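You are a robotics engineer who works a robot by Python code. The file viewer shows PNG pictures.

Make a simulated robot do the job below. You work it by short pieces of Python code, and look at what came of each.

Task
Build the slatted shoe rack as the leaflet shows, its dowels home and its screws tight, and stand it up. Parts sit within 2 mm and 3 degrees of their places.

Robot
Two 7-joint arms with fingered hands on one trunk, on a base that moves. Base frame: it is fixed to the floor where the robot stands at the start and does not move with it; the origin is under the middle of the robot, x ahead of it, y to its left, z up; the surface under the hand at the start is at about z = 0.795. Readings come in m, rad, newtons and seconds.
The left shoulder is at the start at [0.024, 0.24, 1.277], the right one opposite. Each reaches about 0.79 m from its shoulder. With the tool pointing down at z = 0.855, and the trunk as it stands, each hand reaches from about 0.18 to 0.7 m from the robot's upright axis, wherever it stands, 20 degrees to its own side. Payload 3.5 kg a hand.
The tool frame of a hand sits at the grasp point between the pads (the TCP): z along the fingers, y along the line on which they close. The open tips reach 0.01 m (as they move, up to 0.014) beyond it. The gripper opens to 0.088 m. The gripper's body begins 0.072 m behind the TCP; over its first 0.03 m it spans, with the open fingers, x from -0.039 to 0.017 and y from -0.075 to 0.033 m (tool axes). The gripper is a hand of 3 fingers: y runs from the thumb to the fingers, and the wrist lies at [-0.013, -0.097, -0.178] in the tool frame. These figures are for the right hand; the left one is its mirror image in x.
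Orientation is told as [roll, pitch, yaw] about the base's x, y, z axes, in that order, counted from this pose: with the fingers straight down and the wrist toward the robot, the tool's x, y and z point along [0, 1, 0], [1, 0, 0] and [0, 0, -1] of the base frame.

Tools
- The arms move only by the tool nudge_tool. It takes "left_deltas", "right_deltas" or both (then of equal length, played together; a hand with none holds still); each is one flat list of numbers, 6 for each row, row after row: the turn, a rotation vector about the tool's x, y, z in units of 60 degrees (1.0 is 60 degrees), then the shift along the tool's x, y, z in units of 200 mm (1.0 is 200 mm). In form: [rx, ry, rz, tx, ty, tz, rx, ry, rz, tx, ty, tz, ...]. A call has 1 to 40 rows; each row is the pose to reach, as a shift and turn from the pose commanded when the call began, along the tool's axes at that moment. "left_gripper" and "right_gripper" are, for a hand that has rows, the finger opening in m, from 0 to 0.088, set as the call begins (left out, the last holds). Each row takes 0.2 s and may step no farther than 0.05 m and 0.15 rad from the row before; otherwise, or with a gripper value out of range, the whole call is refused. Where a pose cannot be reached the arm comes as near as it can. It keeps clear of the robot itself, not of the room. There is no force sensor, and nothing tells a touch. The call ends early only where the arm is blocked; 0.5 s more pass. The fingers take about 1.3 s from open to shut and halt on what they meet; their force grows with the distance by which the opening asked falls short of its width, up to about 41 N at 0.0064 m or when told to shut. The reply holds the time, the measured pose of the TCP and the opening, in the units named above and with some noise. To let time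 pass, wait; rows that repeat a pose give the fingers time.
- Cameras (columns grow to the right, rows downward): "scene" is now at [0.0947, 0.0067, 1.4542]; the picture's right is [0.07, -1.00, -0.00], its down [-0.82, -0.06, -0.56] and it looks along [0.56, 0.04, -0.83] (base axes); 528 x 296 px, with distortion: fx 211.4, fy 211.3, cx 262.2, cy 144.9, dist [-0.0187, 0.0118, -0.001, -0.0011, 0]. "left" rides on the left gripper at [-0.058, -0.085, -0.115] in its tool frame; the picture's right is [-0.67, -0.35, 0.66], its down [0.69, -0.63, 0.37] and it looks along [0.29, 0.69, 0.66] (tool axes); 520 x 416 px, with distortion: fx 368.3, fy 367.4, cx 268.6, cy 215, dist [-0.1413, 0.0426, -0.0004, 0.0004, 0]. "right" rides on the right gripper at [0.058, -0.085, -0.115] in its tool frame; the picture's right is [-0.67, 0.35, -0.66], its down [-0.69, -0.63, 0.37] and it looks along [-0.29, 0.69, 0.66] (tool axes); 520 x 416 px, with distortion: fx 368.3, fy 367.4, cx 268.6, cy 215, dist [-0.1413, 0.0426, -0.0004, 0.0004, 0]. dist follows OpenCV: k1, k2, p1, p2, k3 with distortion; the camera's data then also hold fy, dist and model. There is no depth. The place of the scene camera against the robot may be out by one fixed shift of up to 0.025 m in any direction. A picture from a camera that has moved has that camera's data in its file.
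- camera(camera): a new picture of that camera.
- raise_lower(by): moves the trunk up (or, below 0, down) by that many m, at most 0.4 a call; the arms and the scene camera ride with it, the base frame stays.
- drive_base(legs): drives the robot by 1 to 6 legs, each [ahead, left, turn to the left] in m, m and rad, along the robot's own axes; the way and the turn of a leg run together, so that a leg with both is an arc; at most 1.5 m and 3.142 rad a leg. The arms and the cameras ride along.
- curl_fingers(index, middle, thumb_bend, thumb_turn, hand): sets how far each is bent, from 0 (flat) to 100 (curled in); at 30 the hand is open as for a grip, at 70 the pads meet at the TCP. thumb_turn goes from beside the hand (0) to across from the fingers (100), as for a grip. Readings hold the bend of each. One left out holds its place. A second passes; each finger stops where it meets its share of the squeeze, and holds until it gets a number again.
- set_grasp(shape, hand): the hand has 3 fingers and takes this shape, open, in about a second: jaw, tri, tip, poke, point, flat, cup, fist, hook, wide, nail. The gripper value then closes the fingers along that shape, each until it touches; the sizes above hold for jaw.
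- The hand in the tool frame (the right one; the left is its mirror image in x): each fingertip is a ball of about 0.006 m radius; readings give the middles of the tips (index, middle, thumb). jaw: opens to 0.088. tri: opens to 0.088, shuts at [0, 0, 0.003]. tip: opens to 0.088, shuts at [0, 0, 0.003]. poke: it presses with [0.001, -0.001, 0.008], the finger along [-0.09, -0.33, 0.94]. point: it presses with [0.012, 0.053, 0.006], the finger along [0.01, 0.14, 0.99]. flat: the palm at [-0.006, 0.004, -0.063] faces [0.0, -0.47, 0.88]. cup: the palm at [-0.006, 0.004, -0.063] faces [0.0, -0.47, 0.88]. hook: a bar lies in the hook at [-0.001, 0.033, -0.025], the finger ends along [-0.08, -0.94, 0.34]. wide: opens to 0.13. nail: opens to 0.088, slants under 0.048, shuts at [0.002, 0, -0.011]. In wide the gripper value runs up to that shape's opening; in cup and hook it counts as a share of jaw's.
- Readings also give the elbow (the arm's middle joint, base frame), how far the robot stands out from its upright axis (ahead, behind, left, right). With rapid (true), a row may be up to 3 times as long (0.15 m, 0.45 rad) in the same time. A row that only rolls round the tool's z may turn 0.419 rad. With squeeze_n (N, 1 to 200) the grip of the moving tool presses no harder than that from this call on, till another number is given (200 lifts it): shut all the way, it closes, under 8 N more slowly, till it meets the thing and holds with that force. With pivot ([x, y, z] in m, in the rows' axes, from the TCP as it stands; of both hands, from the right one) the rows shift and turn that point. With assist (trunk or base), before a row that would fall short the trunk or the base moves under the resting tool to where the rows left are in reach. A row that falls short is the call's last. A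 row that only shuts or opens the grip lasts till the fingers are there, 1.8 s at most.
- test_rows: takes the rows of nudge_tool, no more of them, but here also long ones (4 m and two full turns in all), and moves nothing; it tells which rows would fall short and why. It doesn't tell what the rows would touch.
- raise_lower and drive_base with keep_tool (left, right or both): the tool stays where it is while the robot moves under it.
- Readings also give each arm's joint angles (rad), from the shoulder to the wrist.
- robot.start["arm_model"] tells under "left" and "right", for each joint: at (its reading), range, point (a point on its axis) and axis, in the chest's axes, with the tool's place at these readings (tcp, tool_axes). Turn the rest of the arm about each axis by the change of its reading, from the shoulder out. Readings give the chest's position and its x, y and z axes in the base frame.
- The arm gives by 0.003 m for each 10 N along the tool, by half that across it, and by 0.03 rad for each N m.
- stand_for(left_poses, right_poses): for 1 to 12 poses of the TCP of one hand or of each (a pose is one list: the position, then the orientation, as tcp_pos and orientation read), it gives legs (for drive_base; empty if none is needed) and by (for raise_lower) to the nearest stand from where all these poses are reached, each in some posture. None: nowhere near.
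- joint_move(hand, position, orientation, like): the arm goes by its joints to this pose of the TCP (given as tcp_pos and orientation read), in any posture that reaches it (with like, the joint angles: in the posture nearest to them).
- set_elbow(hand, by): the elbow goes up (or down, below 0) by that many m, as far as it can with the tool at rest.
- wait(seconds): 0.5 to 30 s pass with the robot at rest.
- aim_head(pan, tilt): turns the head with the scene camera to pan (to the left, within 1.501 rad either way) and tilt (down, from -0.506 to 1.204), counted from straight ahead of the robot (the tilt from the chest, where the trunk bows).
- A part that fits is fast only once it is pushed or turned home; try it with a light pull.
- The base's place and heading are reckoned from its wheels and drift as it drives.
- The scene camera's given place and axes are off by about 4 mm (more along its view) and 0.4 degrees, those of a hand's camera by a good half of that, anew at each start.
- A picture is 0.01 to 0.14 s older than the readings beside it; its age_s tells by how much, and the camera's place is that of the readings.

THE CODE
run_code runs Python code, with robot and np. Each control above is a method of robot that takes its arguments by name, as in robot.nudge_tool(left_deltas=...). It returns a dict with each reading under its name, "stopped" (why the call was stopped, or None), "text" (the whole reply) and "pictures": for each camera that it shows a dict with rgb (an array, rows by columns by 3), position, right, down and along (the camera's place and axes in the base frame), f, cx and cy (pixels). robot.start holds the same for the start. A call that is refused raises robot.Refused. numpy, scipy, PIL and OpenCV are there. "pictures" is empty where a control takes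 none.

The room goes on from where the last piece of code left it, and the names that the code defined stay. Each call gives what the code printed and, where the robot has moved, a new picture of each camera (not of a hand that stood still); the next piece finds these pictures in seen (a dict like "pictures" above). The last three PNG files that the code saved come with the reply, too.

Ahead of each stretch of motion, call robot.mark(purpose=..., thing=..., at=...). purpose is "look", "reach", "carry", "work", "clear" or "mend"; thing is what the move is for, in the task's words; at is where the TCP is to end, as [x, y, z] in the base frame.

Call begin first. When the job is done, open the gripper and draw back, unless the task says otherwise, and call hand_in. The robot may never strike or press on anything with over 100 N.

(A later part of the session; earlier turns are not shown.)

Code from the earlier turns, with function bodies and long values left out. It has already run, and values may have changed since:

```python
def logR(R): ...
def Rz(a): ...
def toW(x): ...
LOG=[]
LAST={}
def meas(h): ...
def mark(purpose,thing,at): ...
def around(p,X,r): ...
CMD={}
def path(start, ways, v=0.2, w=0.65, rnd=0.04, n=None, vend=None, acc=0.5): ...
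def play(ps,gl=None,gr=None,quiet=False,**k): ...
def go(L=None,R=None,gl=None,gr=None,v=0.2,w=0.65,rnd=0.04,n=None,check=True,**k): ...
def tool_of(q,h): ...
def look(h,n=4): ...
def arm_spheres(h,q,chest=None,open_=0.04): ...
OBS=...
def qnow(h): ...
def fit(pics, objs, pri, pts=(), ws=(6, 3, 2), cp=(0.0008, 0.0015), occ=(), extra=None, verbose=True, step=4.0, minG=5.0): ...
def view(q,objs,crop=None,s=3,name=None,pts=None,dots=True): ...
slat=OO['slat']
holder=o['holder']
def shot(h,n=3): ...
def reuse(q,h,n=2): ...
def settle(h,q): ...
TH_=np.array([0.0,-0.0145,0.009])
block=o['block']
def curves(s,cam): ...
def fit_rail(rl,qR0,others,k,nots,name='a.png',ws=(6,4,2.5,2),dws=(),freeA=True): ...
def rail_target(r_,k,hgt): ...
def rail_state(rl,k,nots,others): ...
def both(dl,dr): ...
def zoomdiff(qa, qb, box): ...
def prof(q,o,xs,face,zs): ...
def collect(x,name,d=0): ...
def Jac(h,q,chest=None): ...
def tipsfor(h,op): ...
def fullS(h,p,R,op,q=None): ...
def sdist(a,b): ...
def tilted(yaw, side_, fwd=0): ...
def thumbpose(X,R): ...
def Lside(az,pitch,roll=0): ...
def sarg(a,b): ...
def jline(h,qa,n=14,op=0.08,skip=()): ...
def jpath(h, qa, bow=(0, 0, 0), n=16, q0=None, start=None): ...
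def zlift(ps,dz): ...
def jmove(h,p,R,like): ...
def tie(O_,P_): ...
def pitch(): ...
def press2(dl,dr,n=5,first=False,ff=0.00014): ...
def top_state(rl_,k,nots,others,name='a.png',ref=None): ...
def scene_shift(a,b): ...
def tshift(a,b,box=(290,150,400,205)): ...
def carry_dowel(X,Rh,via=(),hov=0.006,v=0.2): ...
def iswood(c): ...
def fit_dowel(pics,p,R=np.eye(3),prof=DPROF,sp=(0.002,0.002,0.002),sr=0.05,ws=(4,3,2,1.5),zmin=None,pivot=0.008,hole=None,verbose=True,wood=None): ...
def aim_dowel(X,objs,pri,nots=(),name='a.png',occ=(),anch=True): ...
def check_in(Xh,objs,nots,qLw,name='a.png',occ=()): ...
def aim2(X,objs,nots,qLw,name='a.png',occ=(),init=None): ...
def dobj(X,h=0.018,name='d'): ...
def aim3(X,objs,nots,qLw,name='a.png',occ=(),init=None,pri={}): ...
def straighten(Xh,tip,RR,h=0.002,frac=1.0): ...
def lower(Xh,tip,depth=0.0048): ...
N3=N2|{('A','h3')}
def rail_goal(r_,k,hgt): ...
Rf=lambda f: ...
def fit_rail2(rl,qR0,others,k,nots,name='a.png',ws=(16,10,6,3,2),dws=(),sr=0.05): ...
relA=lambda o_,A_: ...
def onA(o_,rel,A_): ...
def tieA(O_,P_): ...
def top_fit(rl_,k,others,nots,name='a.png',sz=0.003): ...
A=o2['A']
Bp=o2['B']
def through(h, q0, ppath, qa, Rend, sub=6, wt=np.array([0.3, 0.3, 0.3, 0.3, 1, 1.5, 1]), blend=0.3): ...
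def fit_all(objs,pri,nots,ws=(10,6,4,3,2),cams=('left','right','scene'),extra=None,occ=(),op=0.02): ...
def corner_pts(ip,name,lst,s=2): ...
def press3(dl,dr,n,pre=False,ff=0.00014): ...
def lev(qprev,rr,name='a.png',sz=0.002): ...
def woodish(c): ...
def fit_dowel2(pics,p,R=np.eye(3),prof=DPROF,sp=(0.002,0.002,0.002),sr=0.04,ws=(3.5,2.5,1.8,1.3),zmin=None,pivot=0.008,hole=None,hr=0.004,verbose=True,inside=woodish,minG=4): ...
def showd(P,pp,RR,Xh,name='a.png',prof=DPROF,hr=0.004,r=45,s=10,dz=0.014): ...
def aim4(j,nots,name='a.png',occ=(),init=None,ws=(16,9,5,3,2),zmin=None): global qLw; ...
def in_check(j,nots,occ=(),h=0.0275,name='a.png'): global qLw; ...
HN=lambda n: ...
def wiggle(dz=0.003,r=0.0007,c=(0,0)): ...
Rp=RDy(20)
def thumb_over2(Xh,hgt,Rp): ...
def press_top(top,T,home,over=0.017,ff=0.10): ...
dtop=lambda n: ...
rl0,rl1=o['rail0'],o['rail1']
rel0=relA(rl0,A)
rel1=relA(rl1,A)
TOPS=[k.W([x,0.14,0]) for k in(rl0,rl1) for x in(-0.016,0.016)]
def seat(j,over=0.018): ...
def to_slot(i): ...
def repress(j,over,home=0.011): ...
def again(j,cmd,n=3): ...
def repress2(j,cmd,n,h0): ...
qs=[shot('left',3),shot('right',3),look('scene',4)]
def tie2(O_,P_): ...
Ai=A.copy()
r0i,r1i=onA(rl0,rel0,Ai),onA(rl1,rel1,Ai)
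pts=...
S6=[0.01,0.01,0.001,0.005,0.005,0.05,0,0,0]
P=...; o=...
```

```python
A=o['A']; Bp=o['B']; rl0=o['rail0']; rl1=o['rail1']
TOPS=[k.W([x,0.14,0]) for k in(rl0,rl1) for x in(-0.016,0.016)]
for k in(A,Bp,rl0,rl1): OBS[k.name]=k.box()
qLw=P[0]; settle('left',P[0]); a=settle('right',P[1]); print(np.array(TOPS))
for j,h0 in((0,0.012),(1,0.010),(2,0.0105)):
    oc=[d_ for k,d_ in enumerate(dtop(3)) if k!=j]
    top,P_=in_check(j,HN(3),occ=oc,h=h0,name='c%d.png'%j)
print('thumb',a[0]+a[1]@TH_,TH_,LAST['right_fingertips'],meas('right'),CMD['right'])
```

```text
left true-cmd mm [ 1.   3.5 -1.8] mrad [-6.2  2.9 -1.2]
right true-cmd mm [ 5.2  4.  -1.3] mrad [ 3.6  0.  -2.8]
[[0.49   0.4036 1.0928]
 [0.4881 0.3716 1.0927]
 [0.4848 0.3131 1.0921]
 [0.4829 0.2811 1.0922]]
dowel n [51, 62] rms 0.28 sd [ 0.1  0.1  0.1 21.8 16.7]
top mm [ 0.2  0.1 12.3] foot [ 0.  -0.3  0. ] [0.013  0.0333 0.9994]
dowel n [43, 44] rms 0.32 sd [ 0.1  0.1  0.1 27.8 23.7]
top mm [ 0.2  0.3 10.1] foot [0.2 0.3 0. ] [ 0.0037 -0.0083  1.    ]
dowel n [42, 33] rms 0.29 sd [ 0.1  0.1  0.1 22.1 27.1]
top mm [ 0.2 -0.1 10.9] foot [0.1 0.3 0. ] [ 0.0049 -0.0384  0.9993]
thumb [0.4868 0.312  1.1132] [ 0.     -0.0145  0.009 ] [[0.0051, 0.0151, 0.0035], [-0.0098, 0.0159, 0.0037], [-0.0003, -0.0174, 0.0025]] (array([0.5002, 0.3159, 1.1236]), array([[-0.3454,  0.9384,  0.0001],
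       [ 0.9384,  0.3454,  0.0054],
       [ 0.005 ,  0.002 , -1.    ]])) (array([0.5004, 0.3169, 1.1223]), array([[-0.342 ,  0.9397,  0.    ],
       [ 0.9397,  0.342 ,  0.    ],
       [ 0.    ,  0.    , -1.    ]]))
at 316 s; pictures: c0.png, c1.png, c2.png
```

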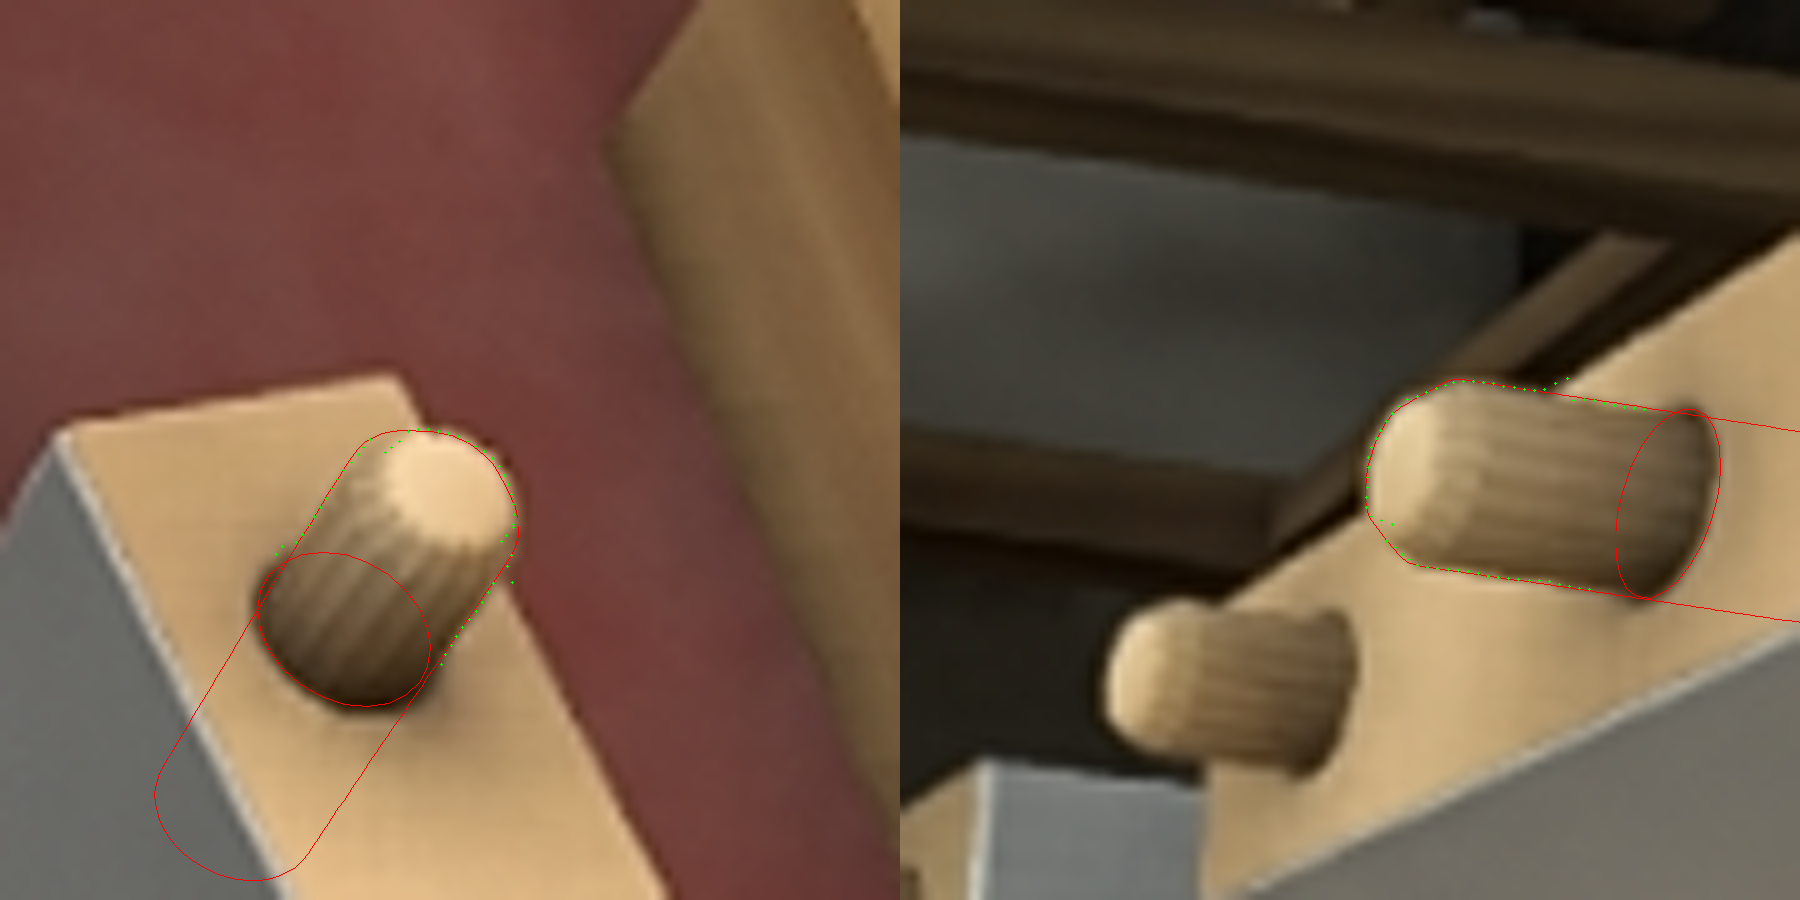

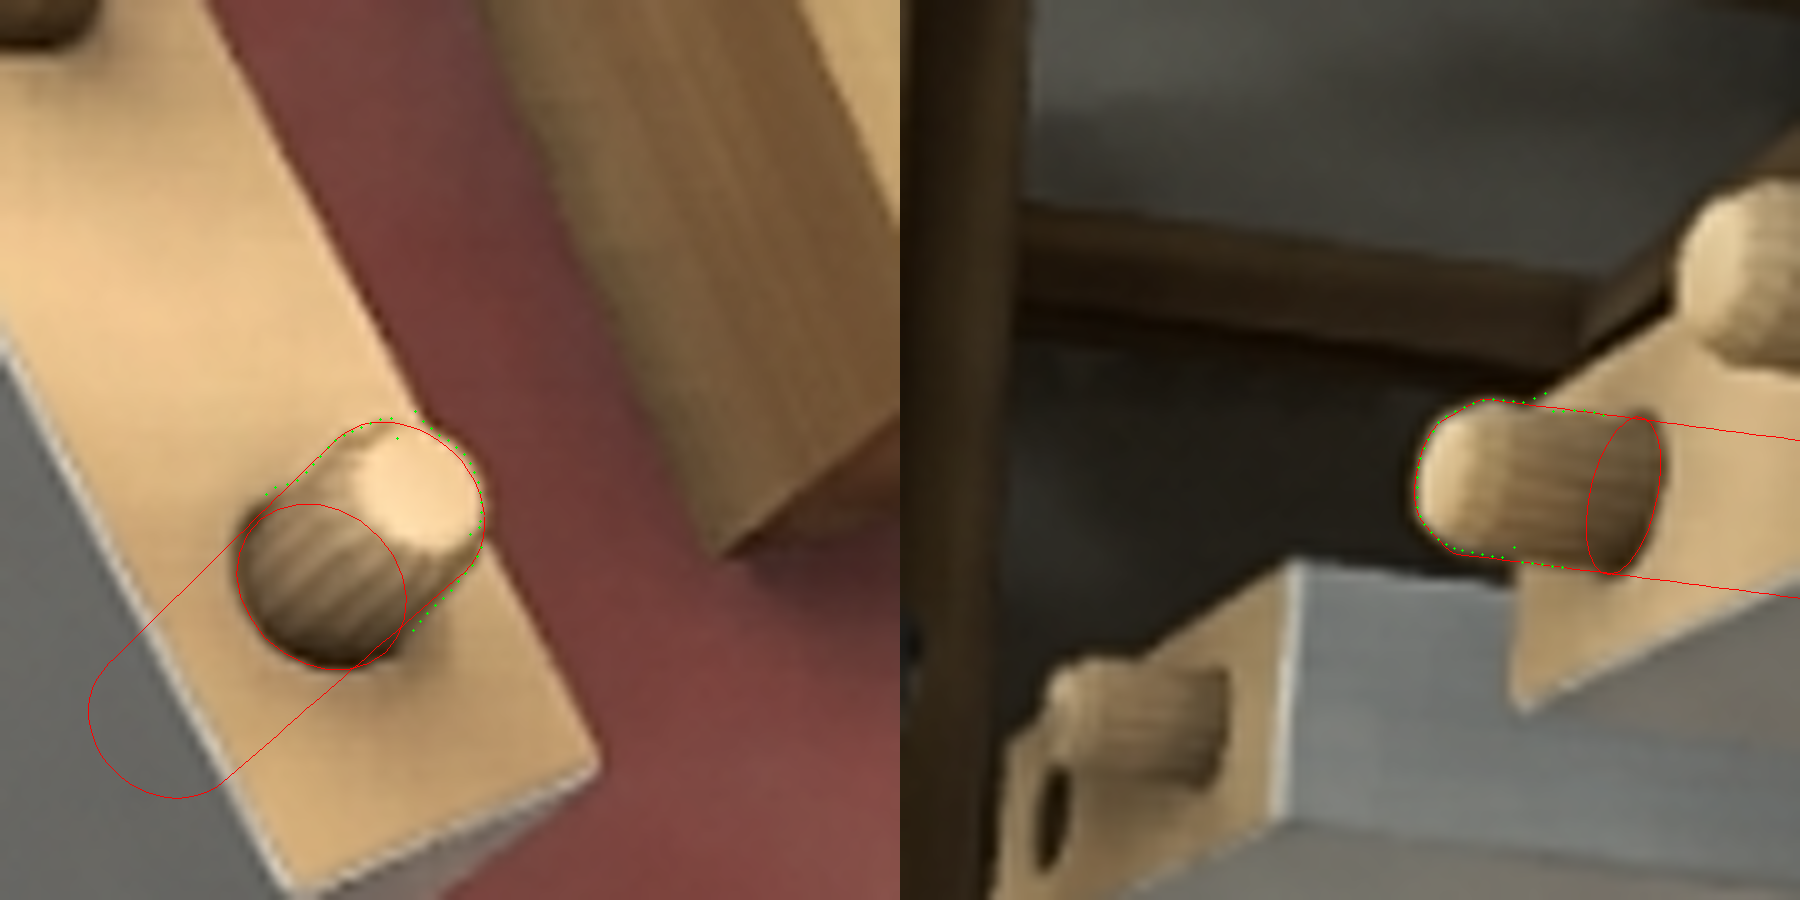

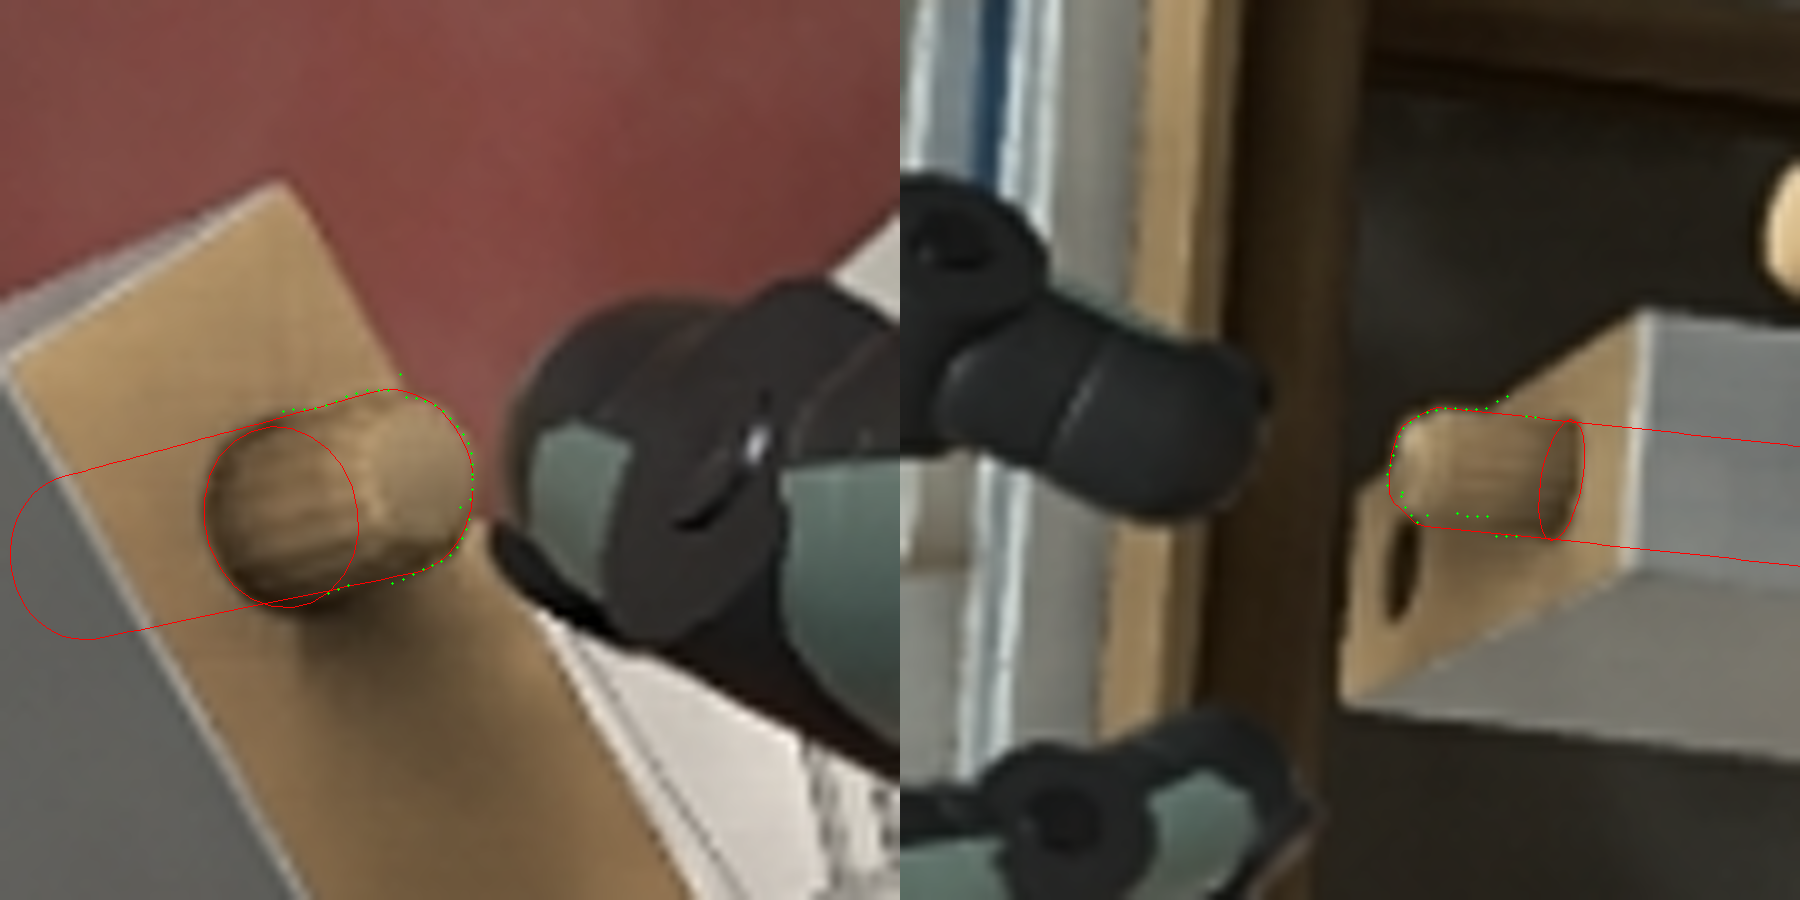

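```python
for r in LOG[-34:]:
    if 'right_tcp_pos' in r: print(r.get('clock'),toW(r['right_tcp_pos']).round(4),r['right_grip_width'],r['right_fingertips'][2],r['right_fingertips'][0],r.get('stopped'))
print(LOG[-1]['text'])
```

```text
248.2 [0.4781 0.4037 1.1141] 0.0011 [-0.0001, -0.0075, 0.0027] [0.0048, 0.0049, 0.0025] None
249.4 [0.4796 0.4029 1.1135] 0.0011 [-0.0001, -0.0075, 0.0027] [0.0048, 0.0049, 0.0025] None
252.0 [0.4946 0.4061 1.1347] 0.0142 [-0.0001, -0.015, 0.0038] [0.0044, 0.0136, 0.0031] None
254.5 [0.493  0.4063 1.113 ] 0.015 [0.0003, -0.0131, 0.003] [0.0044, 0.0136, 0.0031] None
255.7 [0.494  0.4054 1.1257] 0.0175 [0.0016, -0.0149, 0.0019] [0.0044, 0.0136, 0.0031] None
259.7 [0.6107 0.0185 0.8532] 0.0167 [0.0008, -0.0146, 0.0017] [0.0044, 0.0136, 0.0031] None
261.0 [0.6093 0.0151 0.8353] 0.0167 [0.0008, -0.0146, 0.0017] [0.0044, 0.0136, 0.0031] None
262.3 [0.6094 0.0151 0.8356] 0.0056 [-0.0006, -0.0068, 0.0024] [0.0054, 0.0068, 0.002] None
267.3 [0.4787 0.3714 1.1261] 0.0064 [0.0006, -0.0075, 0.0011] [0.0048, 0.0069, 0.0019] None
269.1 [0.4774 0.3715 1.119 ] 0.0043 [-0.0001, -0.0078, 0.0026] [0.0052, 0.0062, 0.0014] None
270.7 [0.4785 0.3735 1.1136] 0.0008 [0.0001, -0.0085, 0.003] [0.0051, 0.0067, 0.0026] None
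273.4 [0.4948 0.3763 1.1319] 0.0152 [-0.0001, -0.0146, 0.0029] [0.0044, 0.0147, 0.003] None
275.5 [0.4933 0.3735 1.1129] 0.018 [-0.0007, -0.0131, 0.0021] [0.0044, 0.0147, 0.003] None
276.8 [0.4955 0.3721 1.124 ] 0.0174 [0.0, -0.0154, 0.0021] [0.0044, 0.0147, 0.003] None
280.6 [ 0.6121 -0.0166  0.854 ] 0.0169 [0.0, -0.0154, 0.0021] [0.0044, 0.0147, 0.003] None
282.0 [ 0.6125 -0.0134  0.8343] 0.0169 [0.0, -0.0154, 0.0021] [0.0044, 0.0147, 0.003] None
283.1 [ 0.6125 -0.0133  0.8343] 0.0045 [-0.0002, -0.0075, 0.0019] [0.0048, 0.0046, 0.0032] None
288.1 [0.4781 0.314  1.1228] 0.0025 [-0.0002, -0.0075, 0.0019] [0.0049, 0.004, 0.0026] None
289.1 [0.4797 0.3109 1.1229] 0.0025 [-0.0002, -0.0075, 0.0019] [0.0049, 0.004, 0.0026] None
290.8 [0.4784 0.3118 1.1144] 0.0026 [-0.0002, -0.0075, 0.0019] [0.0049, 0.004, 0.0026] None
293.5 [0.4926 0.3125 1.1328] 0.0175 [0.0003, -0.0148, 0.0021] [0.0048, 0.0138, 0.004] None
295.8 [0.4926 0.3149 1.1127] 0.0177 [-0.0002, -0.0128, 0.0018] [0.0048, 0.0138, 0.004] None
297.7 [0.4944 0.3153 1.1263] 0.0161 [0.0009, -0.0153, 0.0031] [0.0048, 0.0138, 0.004] None
299.3 [0.4935 0.3737 1.1179] 0.0161 [0.0009, -0.0153, 0.0031] [0.0048, 0.0138, 0.004] None
301.3 [0.4937 0.3755 1.1109] 0.0197 [-0.0007, -0.0128, 0.0014] [0.0048, 0.0138, 0.004] None
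302.7 [0.4934 0.3735 1.1215] 0.017 [0.0, -0.0149, 0.0034] [0.0048, 0.0138, 0.004] None
304.8 [0.4968 0.3759 1.1126] 0.0165 [0.0003, -0.0179, 0.0023] [0.0051, 0.0151, 0.0035] stopped in row 8 (right hand): the arm was blocked; the commanded pose is now the measured one
306.0 [0.4935 0.3765 1.1423] 0.0194 [0.0004, -0.0172, 0.0027] [0.0051, 0.0151, 0.0035] None
307.3 [0.4957 0.4077 1.1217] 0.0194 [0.0004, -0.0172, 0.0027] [0.0051, 0.0151, 0.0035] None
309.4 [0.4936 0.408  1.0992] 0.0197 [-0.0002, -0.0169, 0.0032] [0.0051, 0.0151, 0.0035] None
310.7 [0.4938 0.4075 1.1218] 0.0194 [-0.0004, -0.0161, 0.0015] [0.0051, 0.0151, 0.0035] None
312.4 [0.5026 0.3167 1.1207] 0.0196 [-0.0006, -0.0173, 0.0021] [0.0051, 0.0151, 0.0035] None
314.4 [0.4958 0.3166 1.1103] 0.0207 [0.0, -0.014, 0.0023] [0.0051, 0.0151, 0.0035] None
315.8 [0.5002 0.3159 1.1236] 0.0187 [-0.0003, -0.0174, 0.0025] [0.0051, 0.0151, 0.0035] None
clock: 315.8
left_tcp_pos: [0.6389, 0.3075, 1.1797]
left_orientation: [0.739, -0.443, -2.478]
left_grip_width: 0.0033
left_shape: jaw
left_bend: [67.0, 69.0, 68.0, 100.0]
left_fingertips: [[-0.0049, 0.0079, 0.0041], [0.0097, 0.0079, 0.0036], [0.0003, -0.0086, 0.0028]]
left_joint angles: [1.257, 1.096, -1.18, 1.398, -0.672, 1.374, 0.546]
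left_elbow: [0.4507, 0.6525, 1.2858]
right_tcp_pos: [0.5441, 0.2323, 1.1236]
right_orientation: [0.005, -0.002, 0.193]
right_grip_width: 0.0187
right_shape: jaw
right_bend: [62.0, 61.0, 61.0, 100.0]
right_fingertips: [[0.0051, 0.0151, 0.0035], [-0.0098, 0.0159, 0.0037], [-0.0003, -0.0174, 0.0025]]
right_joint angles: [1.518, 0.576, -1.244, 1.976, 1.477, -1.731, 1.913]
right_elbow: [0.4051, -0.0846, 1.3004]
right joints allow a turn about the tool's z of: [1.222, -2.443]
trunk travel left (down, up): [-0.354, 0.101]
robot x, y, heading: [0.1237, 0.255, -0.165]
stands out: [0.573, 0.247, 0.508, 0.341]
chest position: [0.1056, 0.26, 1.2797]
chest axes: [[0.9862, -0.1627, -0.0316], [0.1627, 0.9867, -0.001], [0.0313, -0.0042, 0.9995]]
head pan, tilt: [-0.002, 0.852]
at 316 s; pictures: none, as the robot has not moved
```

```python
TH0=TH_.copy(); TH_=np.array([0,-0.0170,0.009])
X=TOPS[0]; mark('work','dowel',X+[0,0,0.01]-Rp@TH_)
p0=CMD['right'][0]; tg=X+[0,0,0.018]-Rp@TH_; mid=(p0+tg)/2; mid[2]=max(p0[2],tg[2])+0.003
go(R=[(mid,Rp),(tg,Rp)],v=0.12); oc=dtop(3)[1:]
top,P=in_check(0,HN(3),occ=oc,h=0.012,name='b.png'); a=settle('right',P[0]); T=a[0]+a[1]@TH_; print('thumb-top',((T-top)*1e3).round(1),LAST['right_fingertips'])
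Tc=T+[0,0,0.006]
view(P[1],[rl0],crop=around(P[1],top,60) if False else None,s=3,name='a.png',pts=[T,Tc],dots=False)
```

```text
right n 7 at [0.5047 0.4085 1.1215] err mm [-1.3 -0.8  1.7] rot [ 0.004 -0.001  0.004] grip 0.0186 q [ 1.61  0.28 -1.27  1.66  1.46 -1.72  1.9 ]
["right joints allow a turn about the tool's z of: [1.047, -2.269]"]
dowel n [45, 58] rms 0.33 sd [ 0.1  0.1  0.1 19.1 16.4]
top mm [-0.4 -0.5 11.3] foot [-0.2  0.1  0. ] [-0.0183 -0.0548  0.9983]
right true-cmd mm [ 0.9 -1.6 -0.7] mrad [13.2  1.5  2.1]
thumb-top [ 1.3 -1.1  5.9] [[0.0051, 0.0151, 0.0035], [-0.0098, 0.0159, 0.0037], [-0.0003, -0.0174, 0.0025]]
at 318 s; pictures: scene, right, b.png, a.png
```

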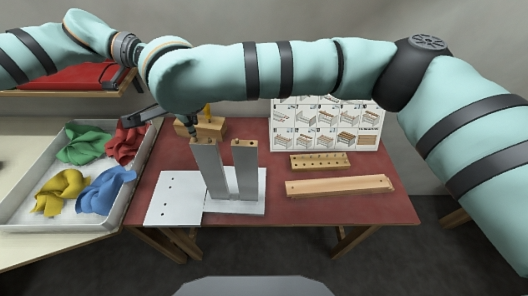

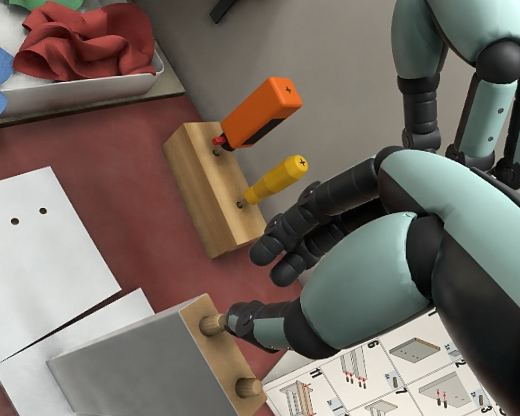

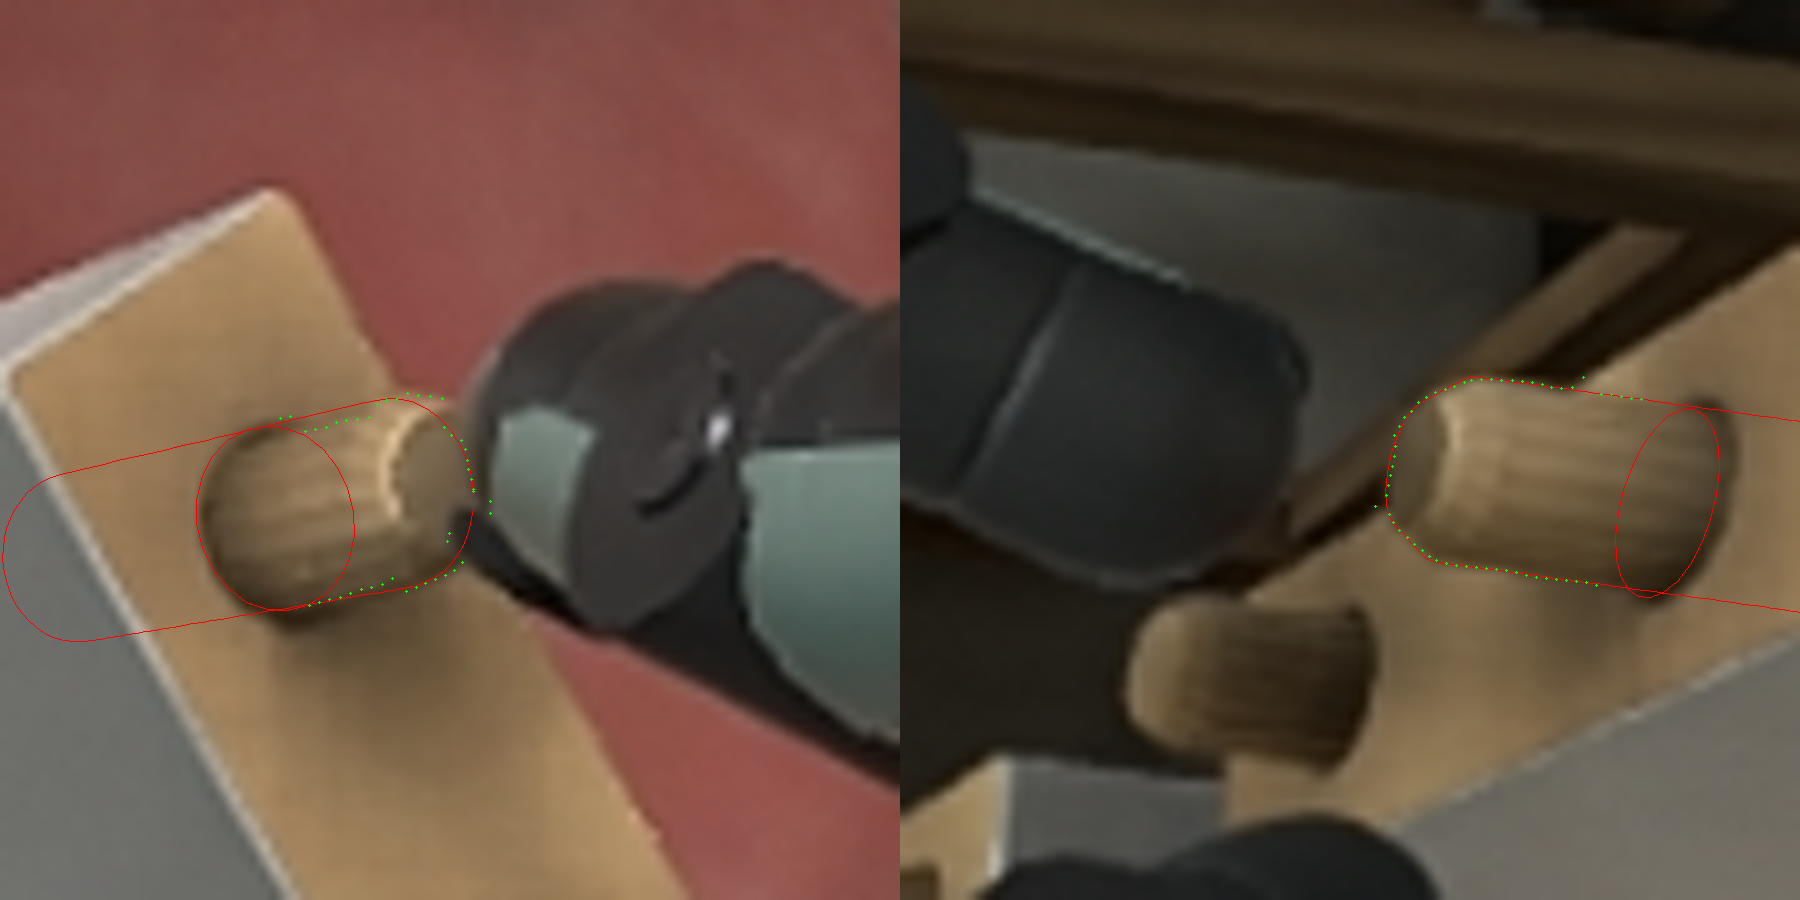

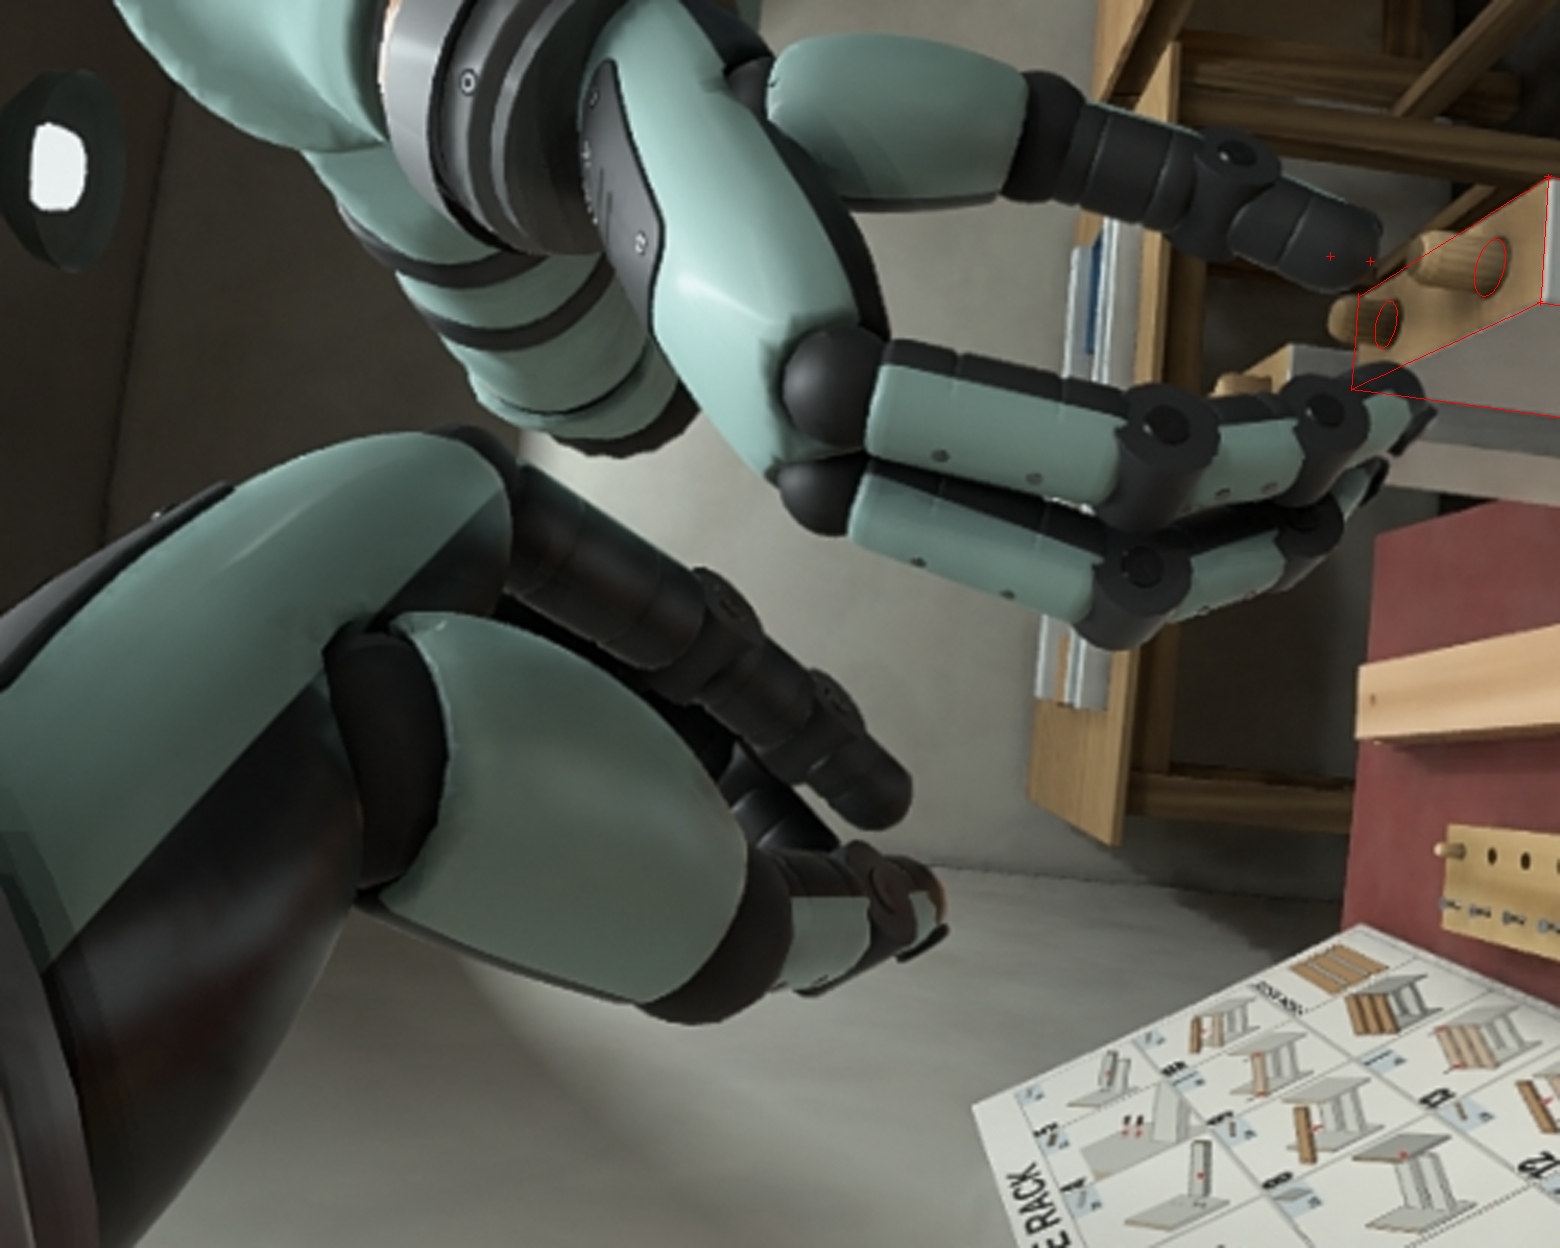

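```python
p0,R0=CMD['right']; p1=p0+(X-T)*[1,1,0]+[0.0003,0,0]; cmd=-0.009
pe=p1+[0.0018,0,X[2]+cmd-T[2]]; s=(p1-[0,0,0.003],R0); off=meas('right')[0]-p0
r=play({'right':[s]+path(s,[(pe,R0)],v=0.04,acc=0.25)+[(pe,R0)]*2},quiet=True); print('gives mm',((meas('right')[0]-off-pe)*1e3).round(1),r['right_fingertips'][2],meas('right')[0])
if r['stopped']: CMD['right']=(meas('right')[0]-off,R0)
mark('clear','dowel',p1); go(R=[(p1+[0,0,0.004],R0)],v=0.1,check=False,quiet=True)
def in_check2(j,n,h=0.010,name='a.png'):
    global qLw
    oc=[d_ for k,d_ in enumerate(dtop(n)) if k!=j]
    qs=[shot('right',3),reuse(qLw,'left',3)]
    for q in qs: q['not']=HN(n)|{'A','B'}; q['cp']=(0.003,0.004)
    o,P=fit(qs,[rl0,rl1],{},ws=(12,7,4,3,2),step=4,occ=dtop(n),verbose=False); Xh=TOPS[j]; qLw=P[1]
    pp,RR=fit_dowel2(P,Xh+[0,0,h-0.015],zmin=Xh[2]+0.002,sp=(0.001,0.001,0.003),sr=0.01,ws=(5,3.5,2.5,1.5)); top=pp+RR[:,2]*0.015
    print(j,'top mm',((top-Xh)*1e3).round(1)); showd(P,pp,RR,Xh,name); return top,P
top,P=in_check2(0,3); settle('right',P[0])
```

```text
["right joints allow a turn about the tool's z of: [1.047, -2.094]"]
gives mm [-4.2 -0.1 16.1] [-0.0007, -0.0141, 0.0019] [0.5017 0.41   1.1114]
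["right joints allow a turn about the tool's z of: [1.047, -2.269]"]
dowel n [45, 56] rms 0.32 sd [0.  0.1 0.1 9.6 9.1]
0 top mm [ 0.1 -0.5 11.2]
right true-cmd mm [ 1.1 -2.4 -2. ] mrad [23.   3.8  4.8]
at 321 s; pictures: scene, right, a.png
```

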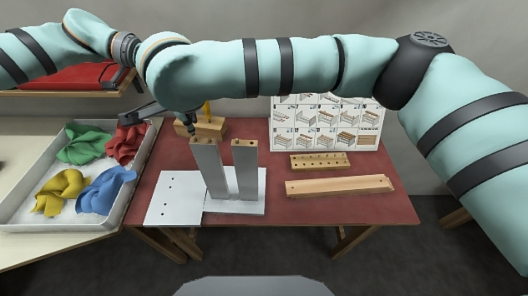

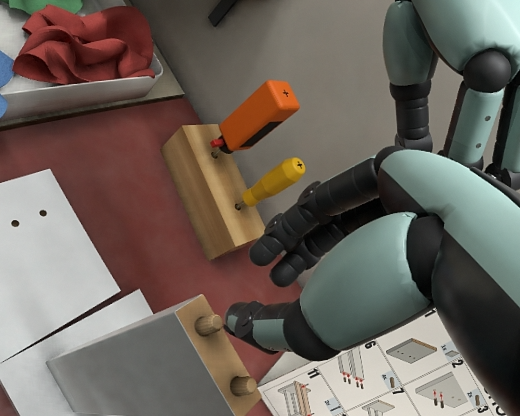

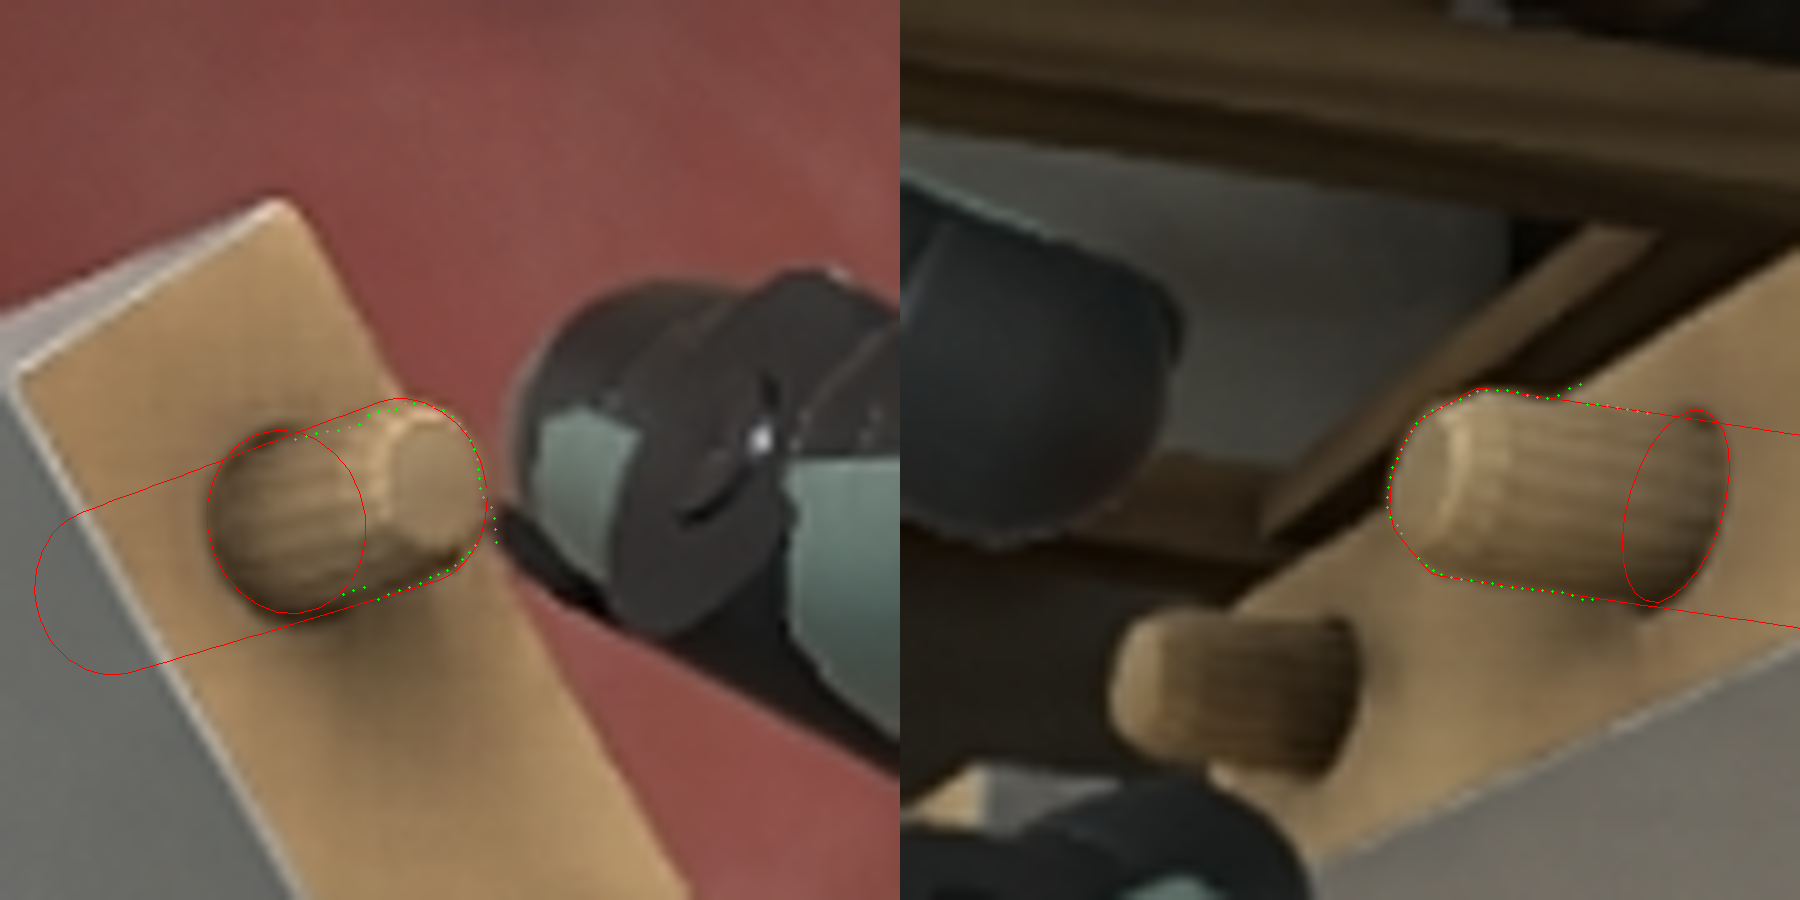

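```python
CMD['right']=(p1+[0,0,0.004],R0); mark('work','dowel',X+[0,0,0.01]-Rp@TH_)
pe=pe-[-0.0002,0,0.0023]; s=(p1-[0,0,0.003],R0)
r=play({'right':[s]+path(s,[(pe,R0)],v=0.04,acc=0.25)+[(pe,R0)]*2},quiet=True); print('gives mm',((meas('right')[0]-off-pe)*1e3).round(1),r['right_fingertips'][2],meas('right')[0])
if r['stopped']: CMD['right']=(meas('right')[0]-off,R0)
mark('clear','dowel',p1); go(R=[(p1+[0,0,0.004],R0)],v=0.1,check=False,quiet=True)
top,P=in_check2(0,3); top,P=in_check2(1,3,name='b.png'); a=tool_of(P[0],'right'); print((a[0]-CMD['right'][0])*1e3,meas('right')[0]-CMD['right'][0])
```

```text
["right joints allow a turn about the tool's z of: [1.047, -1.92]"]
gives mm [-4.  -1.4 18.4] [-0.0005, -0.0139, 0.0018] [0.5021 0.4087 1.1114]
["right joints allow a turn about the tool's z of: [1.047, -2.269]"]
dowel n [41, 53] rms 0.35 sd [0.1 0.1 0.1 9.7 9.5]
0 top mm [ 0.1 -0.8  9.8]
dowel n [42, 42] rms 0.34 sd [0.1 0.1 0.1 9.5 9.5]
1 top mm [ 0.4  0.7 10.3]
[ 1.5774 -2.2248 -2.0582] [-0.0014  0.0006  0.0023]
at 324 s; pictures: scene, a.png, b.png
```

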